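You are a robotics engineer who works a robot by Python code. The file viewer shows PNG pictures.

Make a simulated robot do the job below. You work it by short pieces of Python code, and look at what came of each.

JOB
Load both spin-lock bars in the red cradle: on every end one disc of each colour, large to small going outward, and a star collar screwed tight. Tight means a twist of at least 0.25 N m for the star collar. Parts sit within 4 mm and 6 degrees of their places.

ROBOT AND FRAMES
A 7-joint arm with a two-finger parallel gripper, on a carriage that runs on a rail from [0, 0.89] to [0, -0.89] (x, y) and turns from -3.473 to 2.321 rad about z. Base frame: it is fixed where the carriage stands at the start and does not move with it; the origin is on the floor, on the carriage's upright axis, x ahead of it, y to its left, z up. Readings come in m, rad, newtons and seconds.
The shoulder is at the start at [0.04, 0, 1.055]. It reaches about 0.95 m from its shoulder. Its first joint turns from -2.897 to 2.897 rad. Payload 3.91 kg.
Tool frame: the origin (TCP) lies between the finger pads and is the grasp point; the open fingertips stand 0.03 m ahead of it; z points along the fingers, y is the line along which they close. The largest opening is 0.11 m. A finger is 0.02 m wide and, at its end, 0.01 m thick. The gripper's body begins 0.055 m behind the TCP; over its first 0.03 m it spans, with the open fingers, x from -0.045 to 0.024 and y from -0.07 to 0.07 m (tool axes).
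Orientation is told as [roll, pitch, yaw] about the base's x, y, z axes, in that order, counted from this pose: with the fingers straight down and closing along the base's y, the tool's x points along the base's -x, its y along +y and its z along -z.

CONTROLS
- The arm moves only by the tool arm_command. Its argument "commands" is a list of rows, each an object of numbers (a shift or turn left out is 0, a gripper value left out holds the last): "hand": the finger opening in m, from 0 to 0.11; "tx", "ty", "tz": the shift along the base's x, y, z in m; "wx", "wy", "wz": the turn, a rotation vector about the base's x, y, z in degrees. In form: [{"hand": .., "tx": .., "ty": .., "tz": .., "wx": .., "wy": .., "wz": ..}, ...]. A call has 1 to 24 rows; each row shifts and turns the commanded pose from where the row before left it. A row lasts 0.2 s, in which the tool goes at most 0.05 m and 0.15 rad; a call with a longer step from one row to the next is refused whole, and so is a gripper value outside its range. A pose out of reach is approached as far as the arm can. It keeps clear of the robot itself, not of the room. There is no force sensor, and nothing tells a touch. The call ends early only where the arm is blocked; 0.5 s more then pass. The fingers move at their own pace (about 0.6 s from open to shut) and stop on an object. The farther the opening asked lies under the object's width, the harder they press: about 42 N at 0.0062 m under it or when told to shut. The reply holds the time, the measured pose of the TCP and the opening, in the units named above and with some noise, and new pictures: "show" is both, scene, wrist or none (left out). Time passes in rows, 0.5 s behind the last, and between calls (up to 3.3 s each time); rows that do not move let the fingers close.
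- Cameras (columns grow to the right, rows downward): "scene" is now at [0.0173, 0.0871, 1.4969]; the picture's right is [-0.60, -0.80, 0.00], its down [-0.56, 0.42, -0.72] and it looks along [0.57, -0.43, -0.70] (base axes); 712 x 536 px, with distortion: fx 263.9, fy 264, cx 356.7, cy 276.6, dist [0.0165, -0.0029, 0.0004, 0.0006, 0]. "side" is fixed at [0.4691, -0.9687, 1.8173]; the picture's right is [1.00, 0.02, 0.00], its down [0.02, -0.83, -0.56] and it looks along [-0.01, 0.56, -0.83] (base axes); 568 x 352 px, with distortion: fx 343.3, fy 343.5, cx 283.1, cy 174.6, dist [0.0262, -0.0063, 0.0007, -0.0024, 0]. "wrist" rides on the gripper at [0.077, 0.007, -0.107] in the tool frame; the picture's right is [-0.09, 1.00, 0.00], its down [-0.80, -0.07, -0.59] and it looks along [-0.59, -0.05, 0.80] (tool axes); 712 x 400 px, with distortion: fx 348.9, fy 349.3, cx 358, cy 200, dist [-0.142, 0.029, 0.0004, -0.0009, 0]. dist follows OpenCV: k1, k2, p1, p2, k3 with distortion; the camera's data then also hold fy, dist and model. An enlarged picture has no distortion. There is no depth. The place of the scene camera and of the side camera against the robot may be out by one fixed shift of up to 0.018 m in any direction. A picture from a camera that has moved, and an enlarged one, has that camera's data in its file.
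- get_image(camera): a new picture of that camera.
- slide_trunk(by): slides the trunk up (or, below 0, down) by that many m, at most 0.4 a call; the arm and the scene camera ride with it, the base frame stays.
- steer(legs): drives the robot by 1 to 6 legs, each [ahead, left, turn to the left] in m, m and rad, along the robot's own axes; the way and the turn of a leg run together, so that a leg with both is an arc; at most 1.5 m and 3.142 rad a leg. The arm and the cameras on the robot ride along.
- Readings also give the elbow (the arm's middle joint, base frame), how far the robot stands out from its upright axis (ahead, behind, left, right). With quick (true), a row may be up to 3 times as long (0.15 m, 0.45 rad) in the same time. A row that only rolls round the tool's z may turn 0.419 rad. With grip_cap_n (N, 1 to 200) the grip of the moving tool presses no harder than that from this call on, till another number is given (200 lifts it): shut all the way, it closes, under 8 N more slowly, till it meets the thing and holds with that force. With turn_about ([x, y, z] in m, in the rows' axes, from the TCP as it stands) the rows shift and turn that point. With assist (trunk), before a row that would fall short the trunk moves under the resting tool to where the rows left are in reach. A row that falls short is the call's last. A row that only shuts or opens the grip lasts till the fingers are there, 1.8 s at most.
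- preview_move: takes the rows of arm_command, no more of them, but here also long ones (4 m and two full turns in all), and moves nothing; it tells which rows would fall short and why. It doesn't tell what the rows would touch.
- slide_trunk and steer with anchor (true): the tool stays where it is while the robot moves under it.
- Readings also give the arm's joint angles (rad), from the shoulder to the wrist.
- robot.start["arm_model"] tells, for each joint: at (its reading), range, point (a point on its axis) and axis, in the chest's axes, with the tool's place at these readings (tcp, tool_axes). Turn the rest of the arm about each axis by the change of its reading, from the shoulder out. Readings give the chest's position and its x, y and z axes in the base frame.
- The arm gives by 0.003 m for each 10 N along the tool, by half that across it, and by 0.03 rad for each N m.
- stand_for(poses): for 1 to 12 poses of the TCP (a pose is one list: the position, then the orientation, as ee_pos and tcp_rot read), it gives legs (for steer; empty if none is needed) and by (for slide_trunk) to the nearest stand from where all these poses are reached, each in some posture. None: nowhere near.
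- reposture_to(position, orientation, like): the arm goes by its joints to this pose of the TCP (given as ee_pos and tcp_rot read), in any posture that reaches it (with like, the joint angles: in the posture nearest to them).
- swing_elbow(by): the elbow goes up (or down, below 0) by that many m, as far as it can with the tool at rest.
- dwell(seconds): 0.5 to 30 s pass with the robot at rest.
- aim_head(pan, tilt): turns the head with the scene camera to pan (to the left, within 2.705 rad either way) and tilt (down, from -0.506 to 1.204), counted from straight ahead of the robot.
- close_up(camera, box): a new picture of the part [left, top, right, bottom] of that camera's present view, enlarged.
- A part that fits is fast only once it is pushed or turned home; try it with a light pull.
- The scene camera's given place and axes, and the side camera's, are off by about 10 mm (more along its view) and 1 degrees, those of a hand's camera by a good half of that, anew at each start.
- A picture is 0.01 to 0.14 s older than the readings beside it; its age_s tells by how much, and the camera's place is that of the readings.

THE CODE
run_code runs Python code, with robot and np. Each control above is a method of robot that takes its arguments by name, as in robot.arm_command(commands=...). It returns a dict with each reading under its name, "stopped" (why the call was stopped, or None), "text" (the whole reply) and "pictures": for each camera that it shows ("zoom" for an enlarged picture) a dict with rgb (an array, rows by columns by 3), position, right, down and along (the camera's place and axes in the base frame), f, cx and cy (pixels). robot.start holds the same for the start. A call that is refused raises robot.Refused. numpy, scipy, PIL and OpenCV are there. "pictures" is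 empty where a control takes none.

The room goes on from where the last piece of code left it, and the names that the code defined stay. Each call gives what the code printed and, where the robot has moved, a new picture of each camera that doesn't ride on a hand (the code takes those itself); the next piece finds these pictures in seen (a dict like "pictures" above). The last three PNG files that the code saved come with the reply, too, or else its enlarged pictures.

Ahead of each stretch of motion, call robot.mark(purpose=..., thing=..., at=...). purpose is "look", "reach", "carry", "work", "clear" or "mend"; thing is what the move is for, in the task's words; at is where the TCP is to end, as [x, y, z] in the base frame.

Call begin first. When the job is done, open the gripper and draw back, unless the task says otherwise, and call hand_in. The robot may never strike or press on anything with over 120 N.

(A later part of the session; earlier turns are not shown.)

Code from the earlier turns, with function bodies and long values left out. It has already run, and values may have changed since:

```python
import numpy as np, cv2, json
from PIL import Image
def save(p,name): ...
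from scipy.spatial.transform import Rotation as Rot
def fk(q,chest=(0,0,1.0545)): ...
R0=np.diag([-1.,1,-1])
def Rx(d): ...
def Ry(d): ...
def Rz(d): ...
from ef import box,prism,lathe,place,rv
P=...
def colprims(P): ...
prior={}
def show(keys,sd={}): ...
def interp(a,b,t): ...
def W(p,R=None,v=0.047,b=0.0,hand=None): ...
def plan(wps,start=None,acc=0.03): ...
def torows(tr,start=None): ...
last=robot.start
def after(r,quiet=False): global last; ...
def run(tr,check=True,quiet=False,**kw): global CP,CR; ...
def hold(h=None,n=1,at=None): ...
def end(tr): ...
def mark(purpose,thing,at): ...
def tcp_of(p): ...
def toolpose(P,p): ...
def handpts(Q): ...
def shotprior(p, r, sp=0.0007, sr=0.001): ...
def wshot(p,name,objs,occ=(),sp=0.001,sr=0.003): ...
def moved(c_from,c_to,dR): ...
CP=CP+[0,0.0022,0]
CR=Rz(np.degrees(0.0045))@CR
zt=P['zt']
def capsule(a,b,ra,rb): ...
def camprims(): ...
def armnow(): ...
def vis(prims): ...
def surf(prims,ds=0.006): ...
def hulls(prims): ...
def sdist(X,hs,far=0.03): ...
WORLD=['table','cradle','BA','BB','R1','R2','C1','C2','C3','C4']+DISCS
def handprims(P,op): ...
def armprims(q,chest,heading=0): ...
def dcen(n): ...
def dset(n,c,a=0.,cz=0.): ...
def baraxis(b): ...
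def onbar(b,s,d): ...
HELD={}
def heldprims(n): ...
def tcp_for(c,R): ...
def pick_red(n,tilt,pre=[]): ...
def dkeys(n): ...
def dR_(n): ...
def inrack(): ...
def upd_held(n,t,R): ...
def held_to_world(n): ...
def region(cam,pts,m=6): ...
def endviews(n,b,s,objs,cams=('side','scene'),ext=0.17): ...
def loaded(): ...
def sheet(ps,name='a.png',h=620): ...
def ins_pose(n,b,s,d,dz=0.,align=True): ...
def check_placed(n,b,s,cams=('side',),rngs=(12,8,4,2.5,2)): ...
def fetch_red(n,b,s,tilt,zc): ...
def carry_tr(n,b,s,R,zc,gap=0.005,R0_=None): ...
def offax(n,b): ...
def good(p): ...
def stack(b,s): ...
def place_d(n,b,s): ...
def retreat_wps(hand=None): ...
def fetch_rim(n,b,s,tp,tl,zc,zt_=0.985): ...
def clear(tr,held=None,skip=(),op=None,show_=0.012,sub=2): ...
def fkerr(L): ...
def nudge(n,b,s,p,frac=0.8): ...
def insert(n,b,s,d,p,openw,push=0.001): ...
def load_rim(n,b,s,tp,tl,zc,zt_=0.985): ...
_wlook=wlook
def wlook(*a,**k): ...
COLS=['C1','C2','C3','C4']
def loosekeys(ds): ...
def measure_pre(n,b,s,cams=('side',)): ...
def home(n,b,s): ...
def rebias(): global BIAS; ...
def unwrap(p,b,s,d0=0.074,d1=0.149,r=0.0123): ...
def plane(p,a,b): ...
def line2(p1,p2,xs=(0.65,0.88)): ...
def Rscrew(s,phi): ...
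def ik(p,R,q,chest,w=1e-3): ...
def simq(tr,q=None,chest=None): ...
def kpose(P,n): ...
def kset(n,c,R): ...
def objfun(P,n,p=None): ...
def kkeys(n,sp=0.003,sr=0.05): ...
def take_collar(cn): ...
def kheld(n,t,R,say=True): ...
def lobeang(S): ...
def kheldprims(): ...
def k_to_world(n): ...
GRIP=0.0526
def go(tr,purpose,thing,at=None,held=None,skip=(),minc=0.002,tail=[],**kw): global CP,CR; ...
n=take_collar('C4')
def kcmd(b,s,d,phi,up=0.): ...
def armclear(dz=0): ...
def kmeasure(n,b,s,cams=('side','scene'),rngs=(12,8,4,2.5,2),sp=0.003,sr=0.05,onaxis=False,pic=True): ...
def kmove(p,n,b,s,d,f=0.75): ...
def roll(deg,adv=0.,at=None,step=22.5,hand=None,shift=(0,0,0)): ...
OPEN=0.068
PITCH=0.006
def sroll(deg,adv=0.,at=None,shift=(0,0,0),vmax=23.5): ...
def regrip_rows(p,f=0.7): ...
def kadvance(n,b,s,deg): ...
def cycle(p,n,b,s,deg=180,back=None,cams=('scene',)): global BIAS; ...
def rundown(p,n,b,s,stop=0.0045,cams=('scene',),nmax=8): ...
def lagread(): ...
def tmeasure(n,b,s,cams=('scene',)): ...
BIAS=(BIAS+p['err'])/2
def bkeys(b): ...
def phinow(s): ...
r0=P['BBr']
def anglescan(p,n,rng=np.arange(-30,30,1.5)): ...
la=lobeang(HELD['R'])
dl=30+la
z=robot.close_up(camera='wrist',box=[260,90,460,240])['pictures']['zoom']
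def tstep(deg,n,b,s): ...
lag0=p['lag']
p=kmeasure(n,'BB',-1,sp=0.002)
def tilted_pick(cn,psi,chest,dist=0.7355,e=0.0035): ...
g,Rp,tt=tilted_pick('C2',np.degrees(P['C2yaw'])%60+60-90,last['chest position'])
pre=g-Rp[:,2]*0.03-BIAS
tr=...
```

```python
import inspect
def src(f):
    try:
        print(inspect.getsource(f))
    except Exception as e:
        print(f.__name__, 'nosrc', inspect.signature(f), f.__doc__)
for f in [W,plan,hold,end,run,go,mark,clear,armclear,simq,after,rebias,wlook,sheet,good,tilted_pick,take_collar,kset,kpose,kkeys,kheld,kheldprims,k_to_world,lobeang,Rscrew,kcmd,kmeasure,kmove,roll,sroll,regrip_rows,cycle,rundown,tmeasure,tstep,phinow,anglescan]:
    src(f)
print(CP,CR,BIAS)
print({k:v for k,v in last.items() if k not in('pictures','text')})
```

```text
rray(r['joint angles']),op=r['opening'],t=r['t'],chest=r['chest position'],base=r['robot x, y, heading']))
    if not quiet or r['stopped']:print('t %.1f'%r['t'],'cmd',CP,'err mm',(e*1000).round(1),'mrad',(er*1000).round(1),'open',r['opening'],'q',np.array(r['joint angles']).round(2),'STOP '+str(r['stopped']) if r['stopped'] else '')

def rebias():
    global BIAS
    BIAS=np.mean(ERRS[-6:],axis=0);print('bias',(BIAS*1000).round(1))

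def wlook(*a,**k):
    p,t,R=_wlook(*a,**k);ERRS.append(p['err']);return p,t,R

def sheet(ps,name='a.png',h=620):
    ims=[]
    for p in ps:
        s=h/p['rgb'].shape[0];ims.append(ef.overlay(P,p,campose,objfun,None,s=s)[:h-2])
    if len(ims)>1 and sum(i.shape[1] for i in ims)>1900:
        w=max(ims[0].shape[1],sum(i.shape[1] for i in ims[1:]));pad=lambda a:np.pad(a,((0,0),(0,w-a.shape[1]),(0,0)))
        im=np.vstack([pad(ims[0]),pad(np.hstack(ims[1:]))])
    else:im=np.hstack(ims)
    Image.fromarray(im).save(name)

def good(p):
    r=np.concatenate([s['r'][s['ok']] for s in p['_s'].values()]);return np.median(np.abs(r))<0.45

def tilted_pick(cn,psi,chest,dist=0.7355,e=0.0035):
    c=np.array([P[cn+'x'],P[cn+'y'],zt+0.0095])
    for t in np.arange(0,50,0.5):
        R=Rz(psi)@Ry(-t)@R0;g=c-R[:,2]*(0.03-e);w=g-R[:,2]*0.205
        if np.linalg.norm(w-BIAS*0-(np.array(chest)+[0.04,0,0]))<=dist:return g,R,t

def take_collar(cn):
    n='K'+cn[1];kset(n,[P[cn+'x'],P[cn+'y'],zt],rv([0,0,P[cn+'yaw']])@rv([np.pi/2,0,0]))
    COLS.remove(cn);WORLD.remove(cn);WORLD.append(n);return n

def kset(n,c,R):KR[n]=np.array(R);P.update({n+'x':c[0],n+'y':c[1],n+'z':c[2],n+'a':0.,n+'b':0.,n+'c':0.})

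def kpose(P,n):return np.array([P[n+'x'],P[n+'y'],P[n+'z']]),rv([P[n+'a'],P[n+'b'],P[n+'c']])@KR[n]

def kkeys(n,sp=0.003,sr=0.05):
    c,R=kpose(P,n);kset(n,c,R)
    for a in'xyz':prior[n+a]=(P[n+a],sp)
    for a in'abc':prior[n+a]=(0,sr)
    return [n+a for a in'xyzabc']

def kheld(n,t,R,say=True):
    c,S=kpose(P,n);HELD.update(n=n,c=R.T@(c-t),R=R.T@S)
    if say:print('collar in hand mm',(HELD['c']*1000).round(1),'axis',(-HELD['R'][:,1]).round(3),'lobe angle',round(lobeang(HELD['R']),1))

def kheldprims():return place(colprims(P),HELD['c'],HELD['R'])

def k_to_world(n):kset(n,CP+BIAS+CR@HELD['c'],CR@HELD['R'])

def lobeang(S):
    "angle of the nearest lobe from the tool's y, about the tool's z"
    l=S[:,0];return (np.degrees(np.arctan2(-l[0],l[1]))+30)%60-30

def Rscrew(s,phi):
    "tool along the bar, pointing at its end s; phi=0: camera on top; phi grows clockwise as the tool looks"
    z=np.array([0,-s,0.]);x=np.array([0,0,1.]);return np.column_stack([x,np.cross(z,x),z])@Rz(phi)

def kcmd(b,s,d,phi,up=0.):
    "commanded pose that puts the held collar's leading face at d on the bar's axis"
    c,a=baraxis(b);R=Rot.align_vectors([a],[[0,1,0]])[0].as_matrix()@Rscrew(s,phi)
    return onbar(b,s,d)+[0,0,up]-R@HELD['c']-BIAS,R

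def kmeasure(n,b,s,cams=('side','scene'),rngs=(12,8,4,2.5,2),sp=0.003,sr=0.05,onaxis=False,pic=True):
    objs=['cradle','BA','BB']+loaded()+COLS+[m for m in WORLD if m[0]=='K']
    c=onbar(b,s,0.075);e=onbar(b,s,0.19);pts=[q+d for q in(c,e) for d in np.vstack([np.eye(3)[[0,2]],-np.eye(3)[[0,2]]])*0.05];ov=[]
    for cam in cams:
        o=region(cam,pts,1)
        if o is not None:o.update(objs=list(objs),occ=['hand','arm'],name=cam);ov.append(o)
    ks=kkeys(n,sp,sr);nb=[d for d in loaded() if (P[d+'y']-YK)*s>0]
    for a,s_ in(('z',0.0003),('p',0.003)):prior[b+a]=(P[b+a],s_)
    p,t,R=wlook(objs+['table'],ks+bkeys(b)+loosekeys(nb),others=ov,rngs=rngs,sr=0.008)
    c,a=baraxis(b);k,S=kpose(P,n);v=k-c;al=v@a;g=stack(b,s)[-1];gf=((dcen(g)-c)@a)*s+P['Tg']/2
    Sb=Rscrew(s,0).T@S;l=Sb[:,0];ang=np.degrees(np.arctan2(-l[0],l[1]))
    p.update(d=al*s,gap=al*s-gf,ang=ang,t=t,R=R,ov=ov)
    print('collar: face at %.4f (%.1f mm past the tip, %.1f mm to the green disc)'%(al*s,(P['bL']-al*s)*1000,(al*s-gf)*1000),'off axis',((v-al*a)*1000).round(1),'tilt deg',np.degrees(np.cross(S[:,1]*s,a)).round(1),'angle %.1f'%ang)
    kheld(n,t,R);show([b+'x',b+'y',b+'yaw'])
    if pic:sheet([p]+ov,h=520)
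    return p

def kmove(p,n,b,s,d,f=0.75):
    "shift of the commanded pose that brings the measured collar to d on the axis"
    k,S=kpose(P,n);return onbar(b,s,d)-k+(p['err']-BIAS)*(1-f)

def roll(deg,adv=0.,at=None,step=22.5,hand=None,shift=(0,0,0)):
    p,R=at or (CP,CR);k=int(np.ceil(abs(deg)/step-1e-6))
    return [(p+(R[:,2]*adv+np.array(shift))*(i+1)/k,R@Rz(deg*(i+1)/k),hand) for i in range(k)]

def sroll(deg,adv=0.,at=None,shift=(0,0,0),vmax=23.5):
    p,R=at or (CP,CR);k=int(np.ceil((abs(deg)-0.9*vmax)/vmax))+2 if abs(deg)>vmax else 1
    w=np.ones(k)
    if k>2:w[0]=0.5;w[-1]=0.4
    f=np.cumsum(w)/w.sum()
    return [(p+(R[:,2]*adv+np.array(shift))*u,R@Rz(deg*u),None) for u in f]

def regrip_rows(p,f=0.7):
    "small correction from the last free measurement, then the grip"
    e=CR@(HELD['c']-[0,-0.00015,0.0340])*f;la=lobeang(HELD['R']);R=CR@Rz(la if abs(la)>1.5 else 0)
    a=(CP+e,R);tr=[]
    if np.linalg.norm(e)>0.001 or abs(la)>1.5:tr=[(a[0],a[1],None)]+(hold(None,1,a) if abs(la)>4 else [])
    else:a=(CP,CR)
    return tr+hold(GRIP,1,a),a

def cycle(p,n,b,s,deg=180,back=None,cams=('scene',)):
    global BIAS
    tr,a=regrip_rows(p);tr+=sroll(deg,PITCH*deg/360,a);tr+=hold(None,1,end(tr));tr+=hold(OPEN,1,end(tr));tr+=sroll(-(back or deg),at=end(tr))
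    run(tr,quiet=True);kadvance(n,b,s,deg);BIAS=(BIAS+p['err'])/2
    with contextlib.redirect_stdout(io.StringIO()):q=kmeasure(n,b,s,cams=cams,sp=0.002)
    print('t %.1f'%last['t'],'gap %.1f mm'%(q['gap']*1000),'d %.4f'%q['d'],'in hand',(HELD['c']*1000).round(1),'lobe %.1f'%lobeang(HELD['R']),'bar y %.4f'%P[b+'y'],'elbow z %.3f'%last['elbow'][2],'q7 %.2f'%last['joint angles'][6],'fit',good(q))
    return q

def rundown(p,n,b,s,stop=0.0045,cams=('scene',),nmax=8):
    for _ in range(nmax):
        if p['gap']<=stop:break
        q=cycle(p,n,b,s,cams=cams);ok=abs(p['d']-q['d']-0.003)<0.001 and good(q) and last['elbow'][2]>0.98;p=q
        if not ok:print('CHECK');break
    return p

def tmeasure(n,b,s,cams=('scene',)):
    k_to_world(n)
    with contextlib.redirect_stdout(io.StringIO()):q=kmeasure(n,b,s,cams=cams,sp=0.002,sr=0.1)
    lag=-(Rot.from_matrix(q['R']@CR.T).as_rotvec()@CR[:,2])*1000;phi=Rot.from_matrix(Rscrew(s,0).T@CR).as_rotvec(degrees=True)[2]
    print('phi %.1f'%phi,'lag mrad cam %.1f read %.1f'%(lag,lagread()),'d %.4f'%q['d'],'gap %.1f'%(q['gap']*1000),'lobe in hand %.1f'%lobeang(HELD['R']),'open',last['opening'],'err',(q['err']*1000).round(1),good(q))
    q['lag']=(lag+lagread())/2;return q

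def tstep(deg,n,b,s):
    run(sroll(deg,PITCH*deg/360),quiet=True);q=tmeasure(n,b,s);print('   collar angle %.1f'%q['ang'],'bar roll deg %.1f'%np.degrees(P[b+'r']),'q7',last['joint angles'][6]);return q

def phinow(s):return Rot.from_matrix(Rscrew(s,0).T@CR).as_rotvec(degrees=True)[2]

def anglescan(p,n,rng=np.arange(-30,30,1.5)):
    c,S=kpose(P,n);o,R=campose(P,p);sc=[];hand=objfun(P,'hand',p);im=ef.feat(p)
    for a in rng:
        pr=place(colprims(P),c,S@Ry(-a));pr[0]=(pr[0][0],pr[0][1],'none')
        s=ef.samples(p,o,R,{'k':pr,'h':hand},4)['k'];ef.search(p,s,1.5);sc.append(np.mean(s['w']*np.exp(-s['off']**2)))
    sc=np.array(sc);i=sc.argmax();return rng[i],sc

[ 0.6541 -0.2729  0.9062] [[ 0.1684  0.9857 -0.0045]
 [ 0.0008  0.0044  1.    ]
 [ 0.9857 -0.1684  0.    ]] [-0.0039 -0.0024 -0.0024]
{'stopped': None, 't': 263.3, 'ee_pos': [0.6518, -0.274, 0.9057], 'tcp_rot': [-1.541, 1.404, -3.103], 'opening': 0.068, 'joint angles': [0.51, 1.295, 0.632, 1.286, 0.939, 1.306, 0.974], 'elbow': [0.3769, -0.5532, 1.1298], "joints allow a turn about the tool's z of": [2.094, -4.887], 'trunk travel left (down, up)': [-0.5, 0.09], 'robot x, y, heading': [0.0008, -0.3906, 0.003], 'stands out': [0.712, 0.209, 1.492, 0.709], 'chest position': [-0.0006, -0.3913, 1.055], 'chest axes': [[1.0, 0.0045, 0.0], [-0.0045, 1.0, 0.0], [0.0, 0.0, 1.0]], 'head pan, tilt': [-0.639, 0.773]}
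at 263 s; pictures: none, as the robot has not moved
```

```python
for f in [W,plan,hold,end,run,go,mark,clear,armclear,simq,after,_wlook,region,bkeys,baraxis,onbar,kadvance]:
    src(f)
for t_ in tr:print(t_[0],Rot.from_matrix(t_[1]@R0.T).as_euler('xyz',degrees=True).round(1),t_[2])
print(g,pre,WORLD,HELD)
```

```text
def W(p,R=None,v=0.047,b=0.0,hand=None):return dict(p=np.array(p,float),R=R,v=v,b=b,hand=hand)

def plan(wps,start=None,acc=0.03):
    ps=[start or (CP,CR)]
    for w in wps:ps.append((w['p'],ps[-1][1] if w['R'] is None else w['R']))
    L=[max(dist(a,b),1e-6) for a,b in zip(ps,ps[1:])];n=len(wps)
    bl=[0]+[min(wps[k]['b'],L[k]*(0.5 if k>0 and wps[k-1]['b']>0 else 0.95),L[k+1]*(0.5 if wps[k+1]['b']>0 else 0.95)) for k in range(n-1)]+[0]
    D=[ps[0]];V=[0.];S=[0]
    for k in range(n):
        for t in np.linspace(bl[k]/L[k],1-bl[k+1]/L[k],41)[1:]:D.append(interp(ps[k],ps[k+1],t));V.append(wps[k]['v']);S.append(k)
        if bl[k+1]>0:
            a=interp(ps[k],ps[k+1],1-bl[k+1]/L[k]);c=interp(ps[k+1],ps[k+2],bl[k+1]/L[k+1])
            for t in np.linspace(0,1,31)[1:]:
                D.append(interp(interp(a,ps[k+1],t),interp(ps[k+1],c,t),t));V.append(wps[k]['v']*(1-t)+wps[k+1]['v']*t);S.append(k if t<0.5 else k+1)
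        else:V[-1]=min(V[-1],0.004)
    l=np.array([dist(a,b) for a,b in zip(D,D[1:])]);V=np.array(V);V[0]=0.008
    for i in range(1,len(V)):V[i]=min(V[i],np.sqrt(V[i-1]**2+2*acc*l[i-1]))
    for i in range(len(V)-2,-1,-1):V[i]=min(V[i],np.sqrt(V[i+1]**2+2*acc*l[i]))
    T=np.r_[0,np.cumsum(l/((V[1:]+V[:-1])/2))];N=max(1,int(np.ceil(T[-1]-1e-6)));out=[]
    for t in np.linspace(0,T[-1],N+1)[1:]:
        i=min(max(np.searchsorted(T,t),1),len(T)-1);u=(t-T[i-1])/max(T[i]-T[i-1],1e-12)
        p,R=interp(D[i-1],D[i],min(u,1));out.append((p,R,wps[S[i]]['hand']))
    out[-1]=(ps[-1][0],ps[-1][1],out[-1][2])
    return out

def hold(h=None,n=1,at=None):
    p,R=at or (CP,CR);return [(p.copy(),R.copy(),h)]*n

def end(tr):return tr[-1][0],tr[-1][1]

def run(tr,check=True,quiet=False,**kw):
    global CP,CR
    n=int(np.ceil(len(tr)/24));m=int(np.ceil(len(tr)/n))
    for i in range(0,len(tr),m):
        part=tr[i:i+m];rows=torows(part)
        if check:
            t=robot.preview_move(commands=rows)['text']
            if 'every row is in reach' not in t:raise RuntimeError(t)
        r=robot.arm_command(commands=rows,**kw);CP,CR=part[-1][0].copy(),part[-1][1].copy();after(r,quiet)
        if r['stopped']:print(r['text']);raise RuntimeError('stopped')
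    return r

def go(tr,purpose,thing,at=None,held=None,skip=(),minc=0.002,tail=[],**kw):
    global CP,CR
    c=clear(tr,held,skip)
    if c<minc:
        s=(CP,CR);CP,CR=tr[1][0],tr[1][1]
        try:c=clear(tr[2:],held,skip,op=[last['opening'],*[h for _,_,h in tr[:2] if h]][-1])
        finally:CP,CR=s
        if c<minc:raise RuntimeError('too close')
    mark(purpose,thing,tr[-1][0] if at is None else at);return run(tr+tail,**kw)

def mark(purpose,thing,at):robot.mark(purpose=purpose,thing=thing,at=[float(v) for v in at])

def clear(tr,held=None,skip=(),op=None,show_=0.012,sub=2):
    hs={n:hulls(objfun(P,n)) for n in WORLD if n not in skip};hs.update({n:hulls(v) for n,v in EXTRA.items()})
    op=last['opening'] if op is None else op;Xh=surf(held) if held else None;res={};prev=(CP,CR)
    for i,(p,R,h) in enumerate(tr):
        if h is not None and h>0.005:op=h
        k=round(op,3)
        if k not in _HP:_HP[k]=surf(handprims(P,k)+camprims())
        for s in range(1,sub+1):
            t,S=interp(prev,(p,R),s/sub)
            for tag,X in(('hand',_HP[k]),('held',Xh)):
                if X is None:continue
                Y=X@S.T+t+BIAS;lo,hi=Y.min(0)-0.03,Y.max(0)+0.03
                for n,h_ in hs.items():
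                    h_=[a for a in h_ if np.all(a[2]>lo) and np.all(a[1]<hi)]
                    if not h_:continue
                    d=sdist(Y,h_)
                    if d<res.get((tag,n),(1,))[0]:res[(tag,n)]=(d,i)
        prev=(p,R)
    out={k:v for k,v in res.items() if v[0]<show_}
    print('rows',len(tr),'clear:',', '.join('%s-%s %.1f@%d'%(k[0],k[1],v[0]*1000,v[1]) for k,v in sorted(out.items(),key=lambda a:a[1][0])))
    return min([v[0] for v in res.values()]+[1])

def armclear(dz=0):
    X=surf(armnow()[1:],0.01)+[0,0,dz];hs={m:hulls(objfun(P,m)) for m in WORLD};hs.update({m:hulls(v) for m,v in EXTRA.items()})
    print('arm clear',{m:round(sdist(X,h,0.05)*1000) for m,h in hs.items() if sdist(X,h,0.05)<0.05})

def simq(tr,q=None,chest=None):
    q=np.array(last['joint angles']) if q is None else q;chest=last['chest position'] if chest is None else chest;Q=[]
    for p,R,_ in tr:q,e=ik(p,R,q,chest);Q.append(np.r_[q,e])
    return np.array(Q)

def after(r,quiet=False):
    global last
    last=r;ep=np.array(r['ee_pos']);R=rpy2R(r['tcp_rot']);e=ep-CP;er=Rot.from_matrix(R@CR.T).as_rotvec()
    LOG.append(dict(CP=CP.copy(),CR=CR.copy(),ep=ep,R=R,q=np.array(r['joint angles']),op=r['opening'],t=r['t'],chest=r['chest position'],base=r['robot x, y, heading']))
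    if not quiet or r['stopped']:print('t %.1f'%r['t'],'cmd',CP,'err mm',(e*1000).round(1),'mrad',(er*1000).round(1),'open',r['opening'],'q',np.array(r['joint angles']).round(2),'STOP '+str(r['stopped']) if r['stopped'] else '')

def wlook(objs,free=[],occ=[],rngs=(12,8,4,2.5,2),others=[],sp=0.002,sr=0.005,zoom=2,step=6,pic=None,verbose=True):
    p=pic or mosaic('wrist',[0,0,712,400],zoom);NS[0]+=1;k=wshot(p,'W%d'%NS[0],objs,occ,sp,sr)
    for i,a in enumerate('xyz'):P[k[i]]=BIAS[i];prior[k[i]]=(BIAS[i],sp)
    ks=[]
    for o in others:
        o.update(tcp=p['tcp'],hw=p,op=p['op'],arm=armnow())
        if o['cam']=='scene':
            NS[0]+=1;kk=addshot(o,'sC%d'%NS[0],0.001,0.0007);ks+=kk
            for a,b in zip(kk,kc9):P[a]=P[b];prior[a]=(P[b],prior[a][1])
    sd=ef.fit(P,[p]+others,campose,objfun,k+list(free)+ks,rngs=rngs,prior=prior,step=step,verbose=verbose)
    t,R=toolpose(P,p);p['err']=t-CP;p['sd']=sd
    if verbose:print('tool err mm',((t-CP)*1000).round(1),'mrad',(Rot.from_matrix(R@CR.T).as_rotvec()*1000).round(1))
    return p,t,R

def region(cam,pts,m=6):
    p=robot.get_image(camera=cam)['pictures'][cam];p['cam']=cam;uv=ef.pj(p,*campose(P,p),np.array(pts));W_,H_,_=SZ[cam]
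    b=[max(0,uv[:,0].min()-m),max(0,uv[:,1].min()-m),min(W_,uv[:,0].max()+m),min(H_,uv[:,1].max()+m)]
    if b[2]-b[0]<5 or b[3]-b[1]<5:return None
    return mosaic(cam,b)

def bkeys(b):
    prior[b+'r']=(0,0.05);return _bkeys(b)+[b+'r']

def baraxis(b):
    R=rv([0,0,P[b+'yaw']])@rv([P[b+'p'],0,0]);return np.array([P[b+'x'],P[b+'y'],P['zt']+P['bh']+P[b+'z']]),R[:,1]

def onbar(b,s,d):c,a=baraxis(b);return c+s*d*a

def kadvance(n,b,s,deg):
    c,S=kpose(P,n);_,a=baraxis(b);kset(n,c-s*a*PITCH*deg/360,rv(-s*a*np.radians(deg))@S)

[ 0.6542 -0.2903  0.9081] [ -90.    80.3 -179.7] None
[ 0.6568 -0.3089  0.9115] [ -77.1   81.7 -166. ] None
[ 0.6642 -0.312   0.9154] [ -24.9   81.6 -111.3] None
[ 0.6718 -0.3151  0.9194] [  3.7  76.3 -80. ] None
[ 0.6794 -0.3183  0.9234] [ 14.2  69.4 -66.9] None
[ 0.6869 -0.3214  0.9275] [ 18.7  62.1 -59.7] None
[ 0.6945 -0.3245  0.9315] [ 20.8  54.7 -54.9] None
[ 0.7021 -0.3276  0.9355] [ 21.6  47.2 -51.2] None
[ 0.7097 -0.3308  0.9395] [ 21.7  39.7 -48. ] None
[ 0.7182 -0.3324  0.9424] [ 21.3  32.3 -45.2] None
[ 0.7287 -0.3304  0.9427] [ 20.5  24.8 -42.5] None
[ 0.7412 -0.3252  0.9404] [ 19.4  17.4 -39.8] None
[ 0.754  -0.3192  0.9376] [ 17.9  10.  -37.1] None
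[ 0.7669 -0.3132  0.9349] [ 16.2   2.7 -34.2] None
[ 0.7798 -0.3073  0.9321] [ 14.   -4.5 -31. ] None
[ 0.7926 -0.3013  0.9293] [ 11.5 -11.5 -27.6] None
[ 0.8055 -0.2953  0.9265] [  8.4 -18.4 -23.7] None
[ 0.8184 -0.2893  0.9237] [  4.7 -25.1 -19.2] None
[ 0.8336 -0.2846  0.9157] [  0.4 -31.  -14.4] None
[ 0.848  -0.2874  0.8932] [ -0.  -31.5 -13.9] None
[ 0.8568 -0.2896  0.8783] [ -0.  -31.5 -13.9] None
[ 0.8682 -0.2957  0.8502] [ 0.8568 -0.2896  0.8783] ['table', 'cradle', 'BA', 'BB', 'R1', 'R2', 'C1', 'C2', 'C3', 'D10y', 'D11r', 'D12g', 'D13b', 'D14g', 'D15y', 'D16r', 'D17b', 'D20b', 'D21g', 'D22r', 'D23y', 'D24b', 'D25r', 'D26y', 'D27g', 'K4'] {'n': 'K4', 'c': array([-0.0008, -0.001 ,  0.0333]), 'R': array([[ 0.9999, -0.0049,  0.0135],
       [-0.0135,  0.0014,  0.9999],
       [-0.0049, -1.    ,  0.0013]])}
at 263 s; pictures: none, as the robot has not moved
```

```python
clear(tr,show_=0.02)
Q=simq(tr);print(Q.round(2)[[0,5,10,15,18,20]])
a=robot.get_image(camera='scene')['pictures']['scene']['rgb'];b_=robot.get_image(camera='side')['pictures']['side']['rgb']
Image.fromarray(a).resize((1068,804)).save('a.png');Image.fromarray(b_).resize((1136,704)).save('b.png')
```

```text
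rows 21 clear: hand-K4 7.2@0, hand-D24b 10.6@20, hand-D26y 11.4@20, hand-D27g 11.5@0, hand-R2 14.9@0, hand-D25r 17.5@19, hand-C2 18.5@20
[[ 0.52  1.3   0.63  1.27  0.93  1.34  0.99  0.  ]
 [ 0.38  1.19  0.49  0.99  0.6   1.42  0.91  0.  ]
 [ 0.2   1.09  0.34  0.86  0.26  1.31  0.71  0.  ]
 [-0.05  1.06  0.14  0.84 -0.08  0.96  0.6   0.  ]
 [-0.2   1.1  -0.03  0.85 -0.29  0.71  0.62  0.  ]
 [-0.18  1.25 -0.02  0.66 -0.29  0.74  0.59  0.  ]]
at 263 s; pictures: a.png, b.png
```

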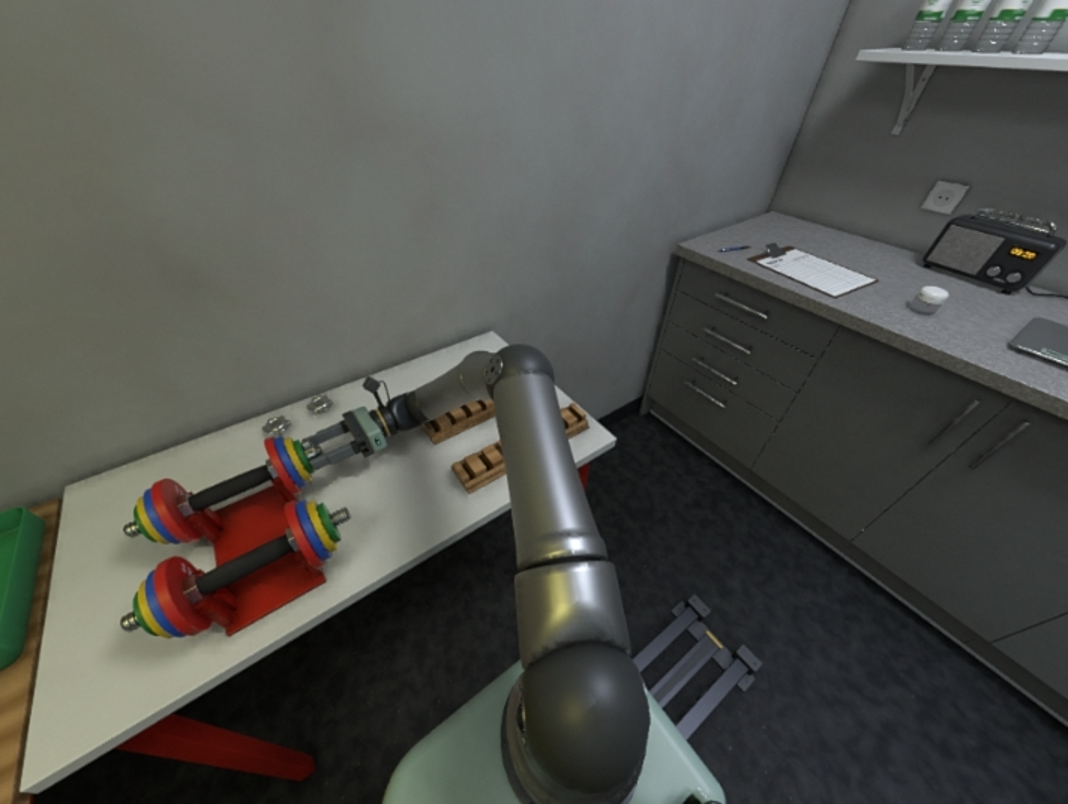

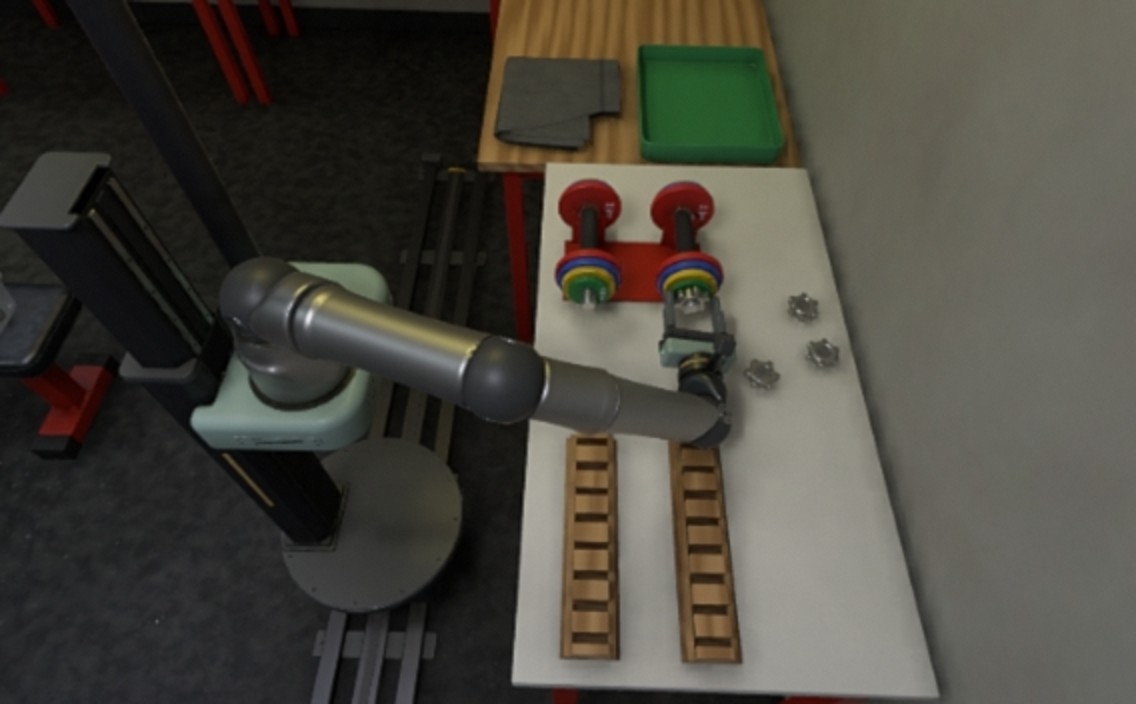

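```python
go(tr,'reach','star collar',at=g)
for k_ in('C2x','C2y'):prior[k_]=(P[k_],0.004)
prior['C2yaw']=(P['C2yaw'],0.1)
old={k_:P[k_] for k_ in('C2x','C2y','C2yaw')};print(old,[k_ for k_ in P if k_.startswith('C2')])
ov=[]
c=np.array([P['C2x'],P['C2y'],zt])
pts=[c+d for d in np.vstack([np.eye(3),-np.eye(3)])*0.06]+[CP]
for cam in('side','scene'):
    o=region(cam,pts,1)
    if o is not None:o.update(objs=COLS+['table'],occ=['hand','arm'],name=cam);ov.append(o)
p,t,R=wlook(COLS+['table'],['C2x','C2y','C2yaw'],others=ov)
show(['C2x','C2y','C2yaw']);sheet([p]+ov,h=520)
```

```text
rows 21 clear: hand-K4 7.2@0, hand-D24b 10.6@20, hand-D26y 11.4@20, hand-D27g 11.5@0
t 268.0 cmd [ 0.8568 -0.2896  0.8783] err mm [-2.7  0.4 -0.7] mrad [-0.3 -1.2  2.7] open 0.068 q [-0.19  1.24 -0.04  0.69 -0.27  0.72  0.59] 
{'C2x': np.float64(0.8815948645495344), 'C2y': np.float64(-0.2990355266583881), 'C2yaw': np.float64(-1.8134987414234558)} ['C2x', 'C2y', 'C2yaw']
W126 n 1478 med|r| 0.17; side n 168 med|r| 0.24; sC127 n 1 med|r| 0.00; 
tool err mm [-4.6 -0.9 -2.1] mrad [-0.1  0.6  1.5]
C2x 0.8815, C2y -0.2990, C2yaw -1.8133
at 268 s; pictures: scene, side, a.png
```

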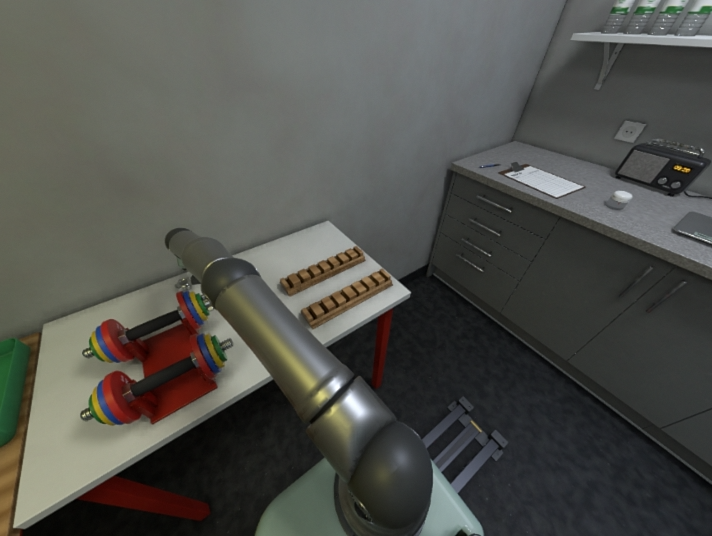

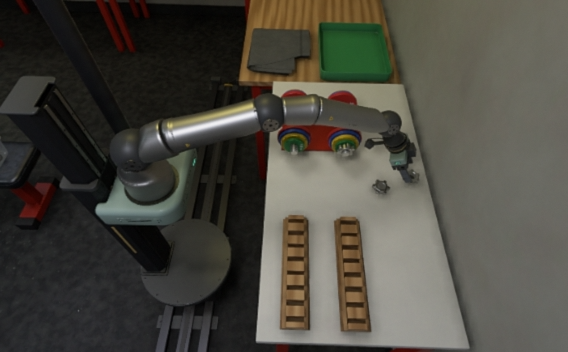

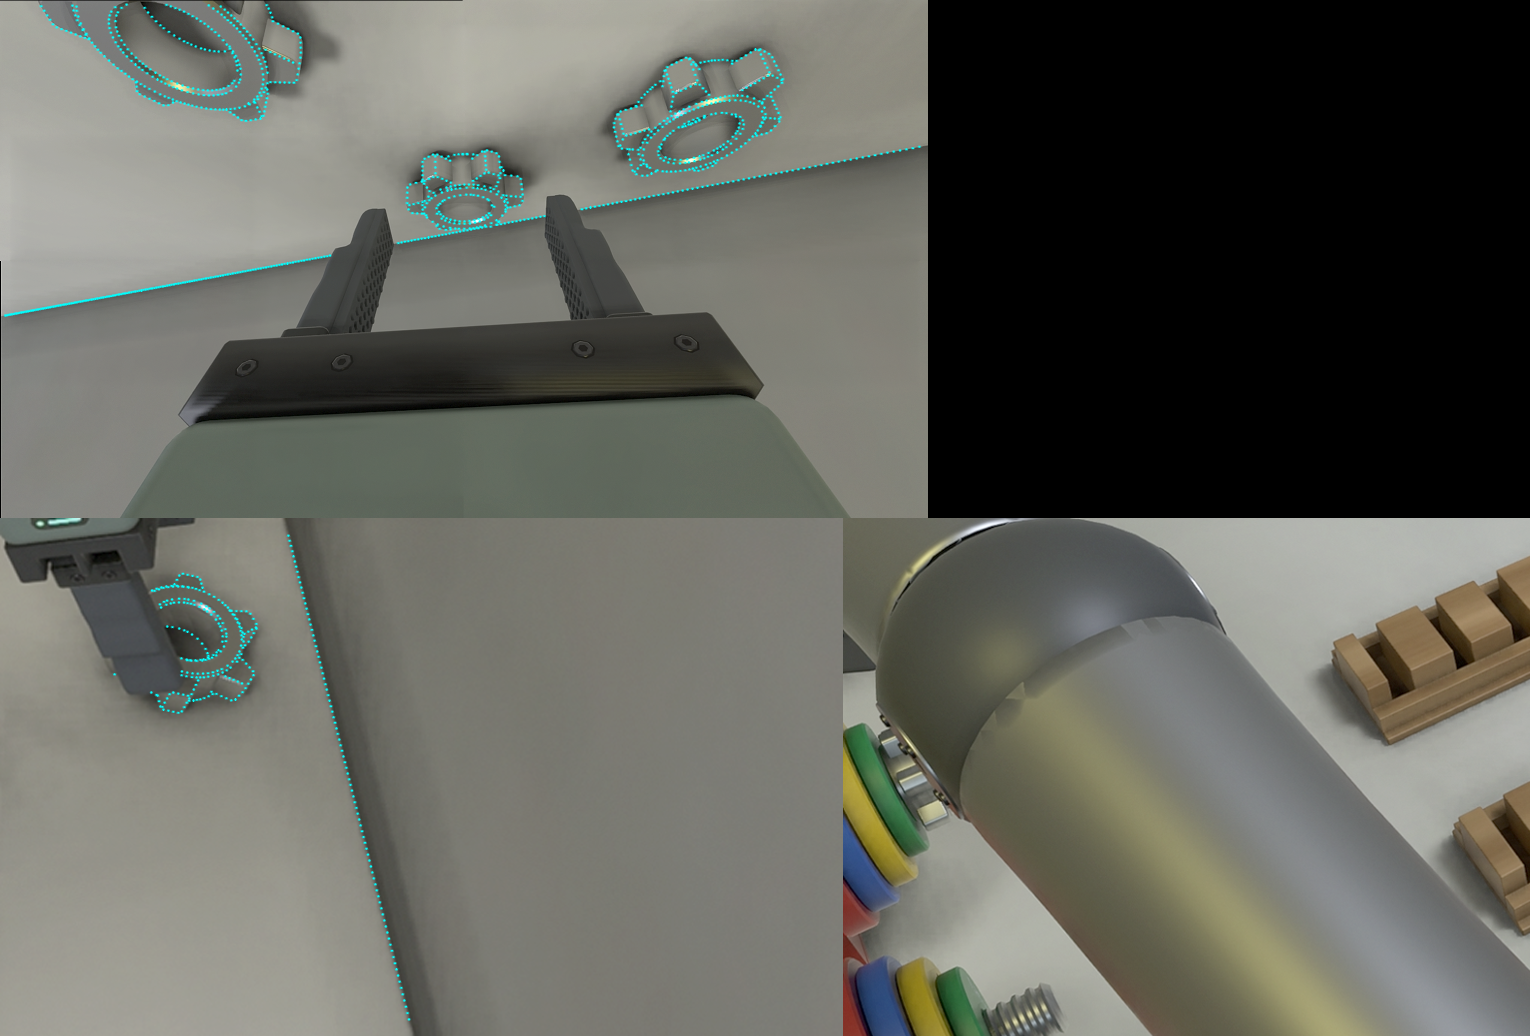

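```python
BIAS=(BIAS+p['err'])/2;print(BIAS)
gc=g-BIAS+[0,0,0.0004]
t1=plan([W(gc,Rp,v=0.02)])
clear(t1)
# predicted in-hand pose
cC=np.array([P['C2x'],P['C2y'],zt]);SC=rv([0,0,P['C2yaw']])@rv([np.pi/2,0,0])
hc=Rp.T@(cC-(gc+BIAS));hR=Rp.T@SC;print(hc,lobeang(hR))
heldp=place(colprims(P),hc,hR)
Rt=Ry(-31.5)@R0
for sx,sy in((0.56,-0.365),(0.62,-0.365),(0.68,-0.365)):
    sd_=np.array([sx,sy,zt])-Rt@hc-BIAS
    t2=plan([W(gc+[-0.012,-0.022,0.034],Rz(-8)@Rt,b=0.02),W(sd_+[0.02,0,0.036],Rt,b=0.03),W(sd_,Rt,v=0.02)],start=(gc,Rp))
    sv=(CP,CR);CP,CR=gc,Rp
    clear(t2,heldp,skip=['C2'],op=0.057)
    gv=np.array([sx,sy,zt+0.0335])-BIAS
    t3=plan([W(gv,R0)],start=end(t2))
    HELD.update(c=np.array([0,0,0.034]))
    e=kcmd('BA',-1,P['bL']+0.003,-90);e0=kcmd('BA',-1,P['bL']+0.03,-90)
    t4=plan([W(gv+[0,0,0.05],R0,b=0.04),W(e0[0]+[0,0,0.01],e0[1],b=0.02),W(*e,v=0.02)],start=(gv,R0))
    CP,CR=gv,R0;clear(t4,place(colprims(P),np.array([0,0,0.034]),Rx(-90)),skip=['C2'],op=0.057)
    CP,CR=sv
    t5=sroll(180,0,e);t5+=sroll(-180,0,end(t5))
    Q=simq(t1+t2+t3+t4+t5);print(sx,len(t2),len(t3),len(t4));print(Q[[len(t1+t2)-1,len(t1+t2+t3+t4)-1,len(t1+t2+t3+t4)+8,-1]].round(2))
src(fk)
```

```text
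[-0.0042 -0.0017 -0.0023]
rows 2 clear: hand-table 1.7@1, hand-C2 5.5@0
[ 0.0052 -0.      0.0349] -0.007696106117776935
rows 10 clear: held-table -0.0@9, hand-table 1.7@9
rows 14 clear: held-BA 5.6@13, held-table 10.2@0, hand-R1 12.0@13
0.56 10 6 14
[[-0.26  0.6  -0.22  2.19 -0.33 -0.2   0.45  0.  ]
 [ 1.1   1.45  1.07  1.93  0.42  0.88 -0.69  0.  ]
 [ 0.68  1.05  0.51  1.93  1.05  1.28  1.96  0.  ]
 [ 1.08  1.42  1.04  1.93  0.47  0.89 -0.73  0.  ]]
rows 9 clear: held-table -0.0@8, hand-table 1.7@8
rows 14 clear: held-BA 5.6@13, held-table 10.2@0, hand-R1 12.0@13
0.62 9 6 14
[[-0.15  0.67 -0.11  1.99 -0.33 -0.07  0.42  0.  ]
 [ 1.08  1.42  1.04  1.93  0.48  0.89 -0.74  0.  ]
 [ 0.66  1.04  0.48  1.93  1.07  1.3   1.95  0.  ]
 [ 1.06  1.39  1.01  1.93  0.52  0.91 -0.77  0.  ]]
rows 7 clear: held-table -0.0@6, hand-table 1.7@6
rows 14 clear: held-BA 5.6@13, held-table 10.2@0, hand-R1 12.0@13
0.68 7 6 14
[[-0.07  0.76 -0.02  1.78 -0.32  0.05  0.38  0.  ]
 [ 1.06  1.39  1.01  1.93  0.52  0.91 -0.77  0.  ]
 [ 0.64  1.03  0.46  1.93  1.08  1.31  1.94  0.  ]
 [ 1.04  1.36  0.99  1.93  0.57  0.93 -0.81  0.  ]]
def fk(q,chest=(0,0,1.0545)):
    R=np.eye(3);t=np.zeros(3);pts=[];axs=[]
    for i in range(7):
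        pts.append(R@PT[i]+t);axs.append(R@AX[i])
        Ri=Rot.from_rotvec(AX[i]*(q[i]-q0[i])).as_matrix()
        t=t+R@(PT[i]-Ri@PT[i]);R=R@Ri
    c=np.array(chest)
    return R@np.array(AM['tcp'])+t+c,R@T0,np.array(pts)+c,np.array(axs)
at 268 s; pictures: none, as the robot has not moved
```

```python
go(t1,'reach','star collar',at=g,minc=0.001,tail=hold(GRIP,1,end(t1)))
n=take_collar('C2')
p,t,R=wlook(COLS+[n,'table'],kkeys(n,0.002,0.03))
kheld(n,t,R);print(kpose(P,n)[0]);sheet([p],h=700)
```

```text
rows 2 clear: hand-table 1.7@1, hand-C2 5.5@0
t 269.2 cmd [ 0.8724 -0.294   0.8529] err mm [-1.8 -0.3 -1.2] mrad [-3.4 -6.6  3.7] open 0.0575 q [-0.17  1.38 -0.03  0.48 -0.27  0.78  0.56] 
W128 n 1620 med|r| 0.17; 
tool err mm [-4.  -1.  -2.5] mrad [-3.7 -5.3  2. ]
collar in hand mm [ 5.9 -0.2 34. ] axis [0.529 0.001 0.849] lobe angle 0.2
[ 0.8809 -0.2984  0.8184]
at 269 s; pictures: scene, side, a.png
```

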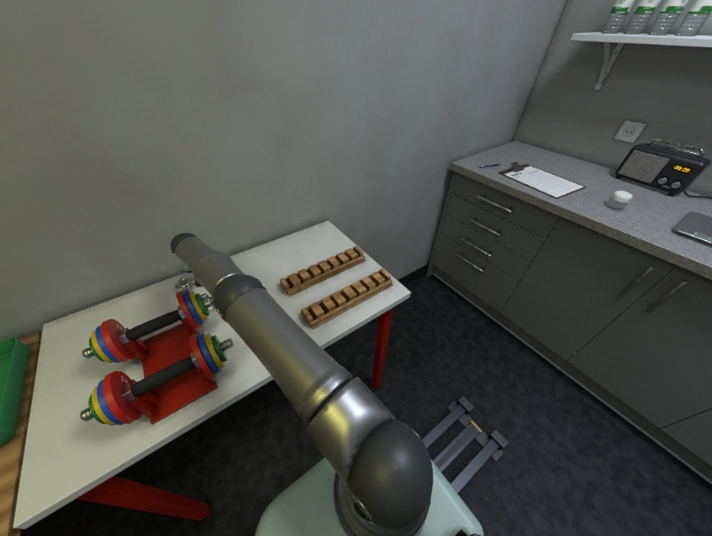

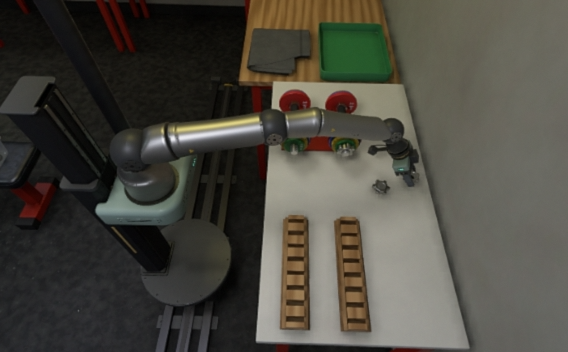

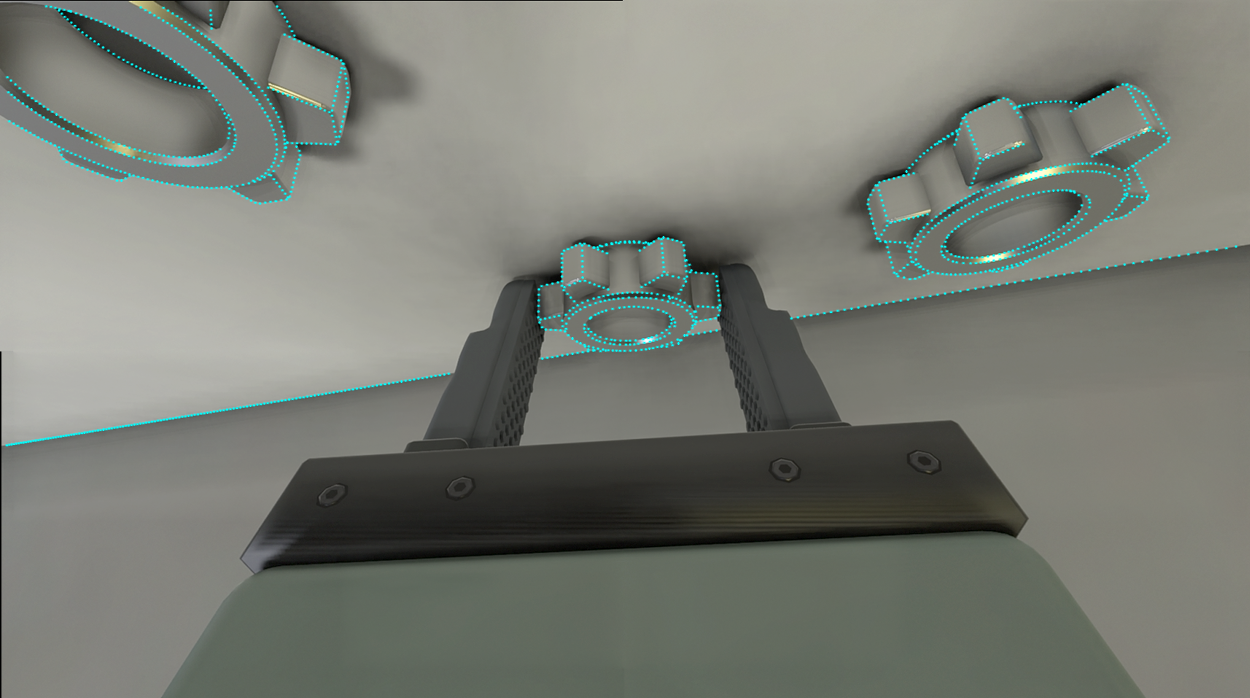

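```python
Rt=Ry(-31.8)@R0
sx,sy=0.672,-0.365
sd_=np.array([sx,sy,zt+0.001])-Rt@HELD['c']-BIAS
t2=plan([W(CP+[-0.012,-0.022,0.034],Rz(-8)@Rt,b=0.02),W(sd_+[0.02,0,0.036],Rt,b=0.03),W(sd_,Rt,v=0.015)])
clear(t2[:-1],kheldprims(),skip=[n],show_=0.025)
go(t2,'carry','star collar',held=kheldprims(),skip=[n],minc=0.0005)
k_to_world(n)
c=kpose(P,n)[0];pts=[c+d for d in np.vstack([np.eye(3),-np.eye(3)])*0.05];ov=[]
for cam in('side','scene'):
    o=region(cam,pts,1)
    if o is not None:o.update(objs=COLS+[n,'table'],occ=['hand','arm'],name=cam);ov.append(o)
p,t,R=wlook(COLS+[n,'table','K4','BB']+loaded(),kkeys(n,0.003,0.05),others=ov)
kheld(n,t,R);print(kpose(P,n));sheet([p]+ov,h=520)
```

```text
rows 7 clear: held-table 8.6@0, hand-table 9.9@0, held-C3 17.1@2, hand-C3 19.1@3, hand-K4 19.4@1, hand-D26y 20.8@0, hand-D24b 24.0@0
rows 8 clear: held-table 1.0@7, hand-table 2.2@7
t 271.4 cmd [ 0.6634 -0.3632  0.8534] err mm [-1.5 -0.  -0.6] mrad [ 1.7 -7.  -5.9] open 0.0575 q [-0.09  0.75 -0.05  1.82 -0.31  0.01  0.38] 
W129 n 1513 med|r| 0.35; side n 308 med|r| 0.33; sC130 n 4 med|r| 0.41; 
tool err mm [-3.3 -0.5 -1.8] mrad [-0.  -5.5 -6.1]
collar in hand mm [ 5.7 -0.3 34.5] axis [ 0.528 -0.003  0.849] lobe angle 0.3
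(array([ 0.6736, -0.3641,  0.8194]), array([[-0.0149, -0.0045, -0.9999],
       [-0.9999,  0.0032,  0.0149],
       [ 0.0031,  1.    , -0.0045]]))
at 271 s; pictures: scene, side, a.png
```

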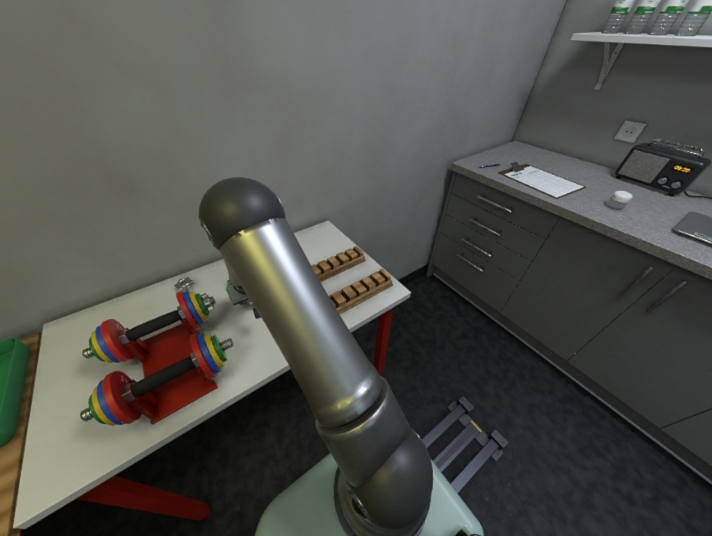

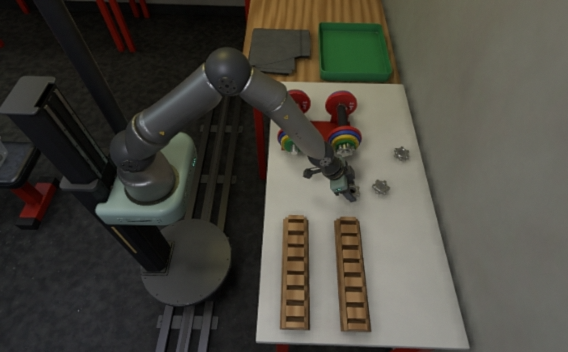

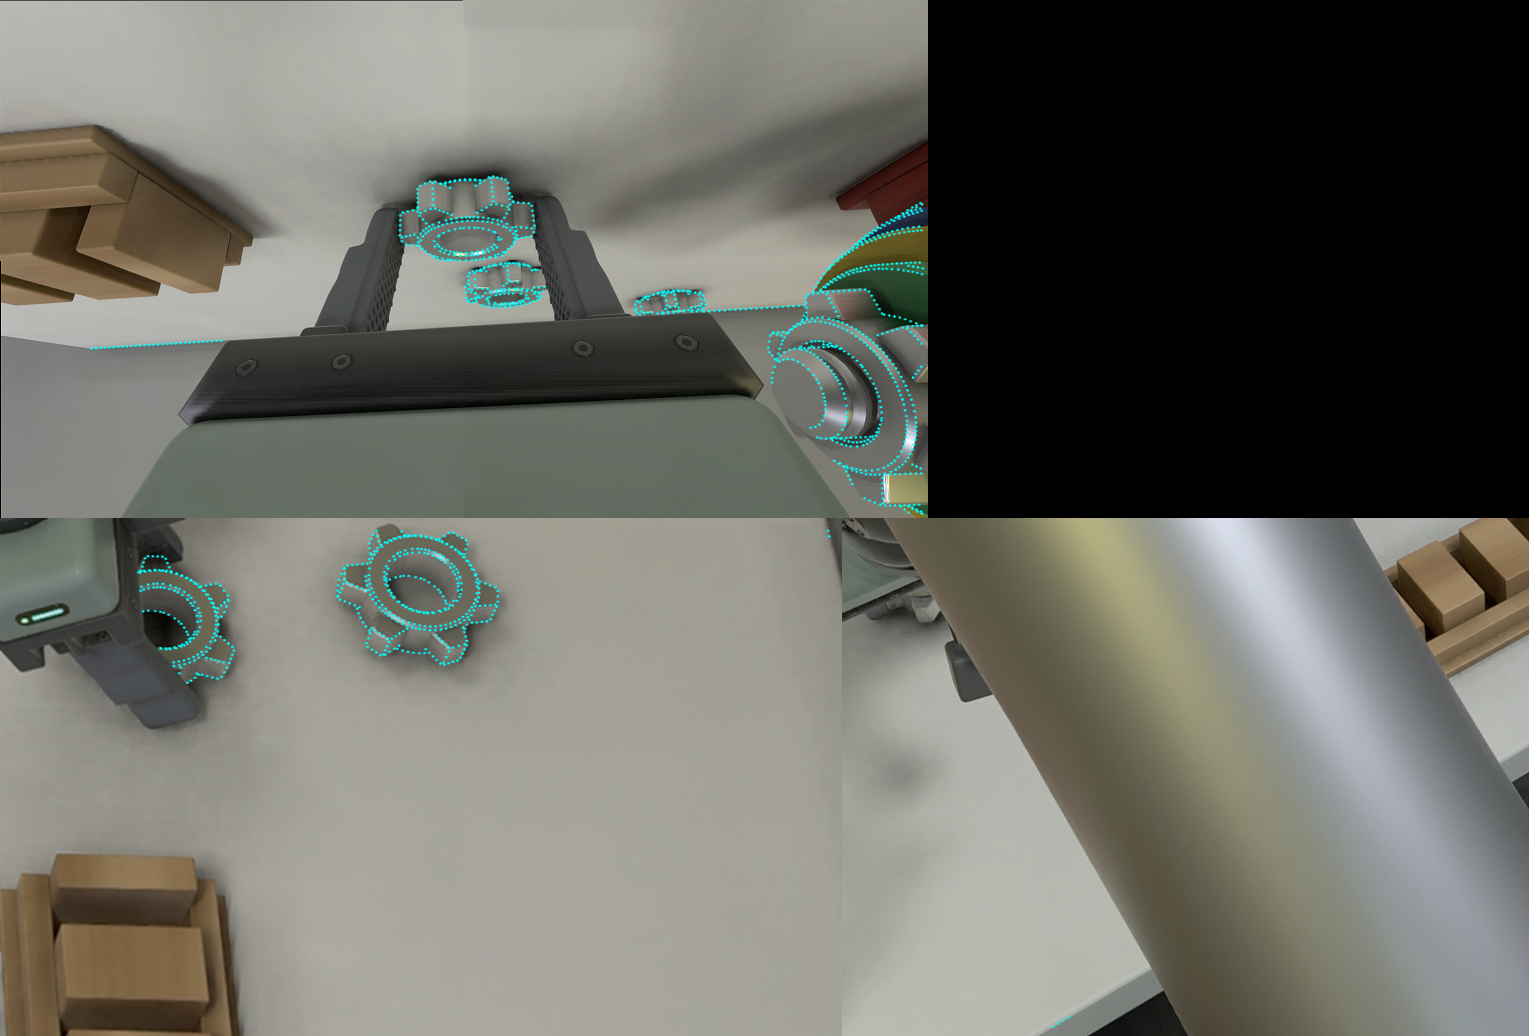

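```python
BIAS=(BIAS+p['err'])/2
c,S=kpose(P,n);a=(CP+[0,0,-0.0012],CR)
ta=[(a[0],a[1],None)]+hold(0.068,1,a)
kset(n,[c[0],c[1],zt],S)
gv=np.array([c[0],c[1],zt+0.0338])-BIAS;Rv=Rz(-0.8)@R0
mid=interp(a,(gv,Rv),0.5)
tb=plan([W(mid[0]+[0,0,0.004],mid[1],b=0.01),W(gv,Rv)],start=a)
clear(ta+tb)
mark('carry','star collar',a[0]);run(ta)
go(tb,'reach','star collar',minc=0.0005)
p,t,R=wlook(COLS+[n,'table','K4','BB']+loaded(),kkeys(n,0.002,0.03))
kheld(n,t,R);print(kpose(P,n));sheet([p],h=620)
```

```text
rows 8 clear: hand-K2 0.5@0, hand-table 1.3@0
t 272.1 cmd [ 0.6634 -0.3632  0.8522] err mm [-2.9 -0.6 -0.3] mrad [ 0. -6.  4.] open 0.0685 q [-0.09  0.75 -0.04  1.82 -0.31  0.01  0.38] 
rows 6 clear: hand-table 1.5@0, hand-K2 6.0@0
t 273.6 cmd [ 0.6774 -0.363   0.854 ] err mm [-2.2 -1.  -1.4] mrad [-0. -4.  5.] open 0.0685 q [ 0.11  0.95  0.26  1.3  -0.26  0.92  0.22] 
W131 n 893 med|r| 0.27; 
tool err mm [-4.3 -0.4 -2. ] mrad [-1.4 -3.  -1.8]
collar in hand mm [ 0.2  0.  33.8] axis [ 0.007 -0.003  1.   ] lobe angle -0.3
(array([ 0.673 , -0.3635,  0.8182]), array([[-0.0106,  0.004 , -0.9999],
       [-0.9999,  0.0043,  0.0106],
       [ 0.0044,  1.    ,  0.004 ]]))
at 274 s; pictures: scene, side, a.png
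```

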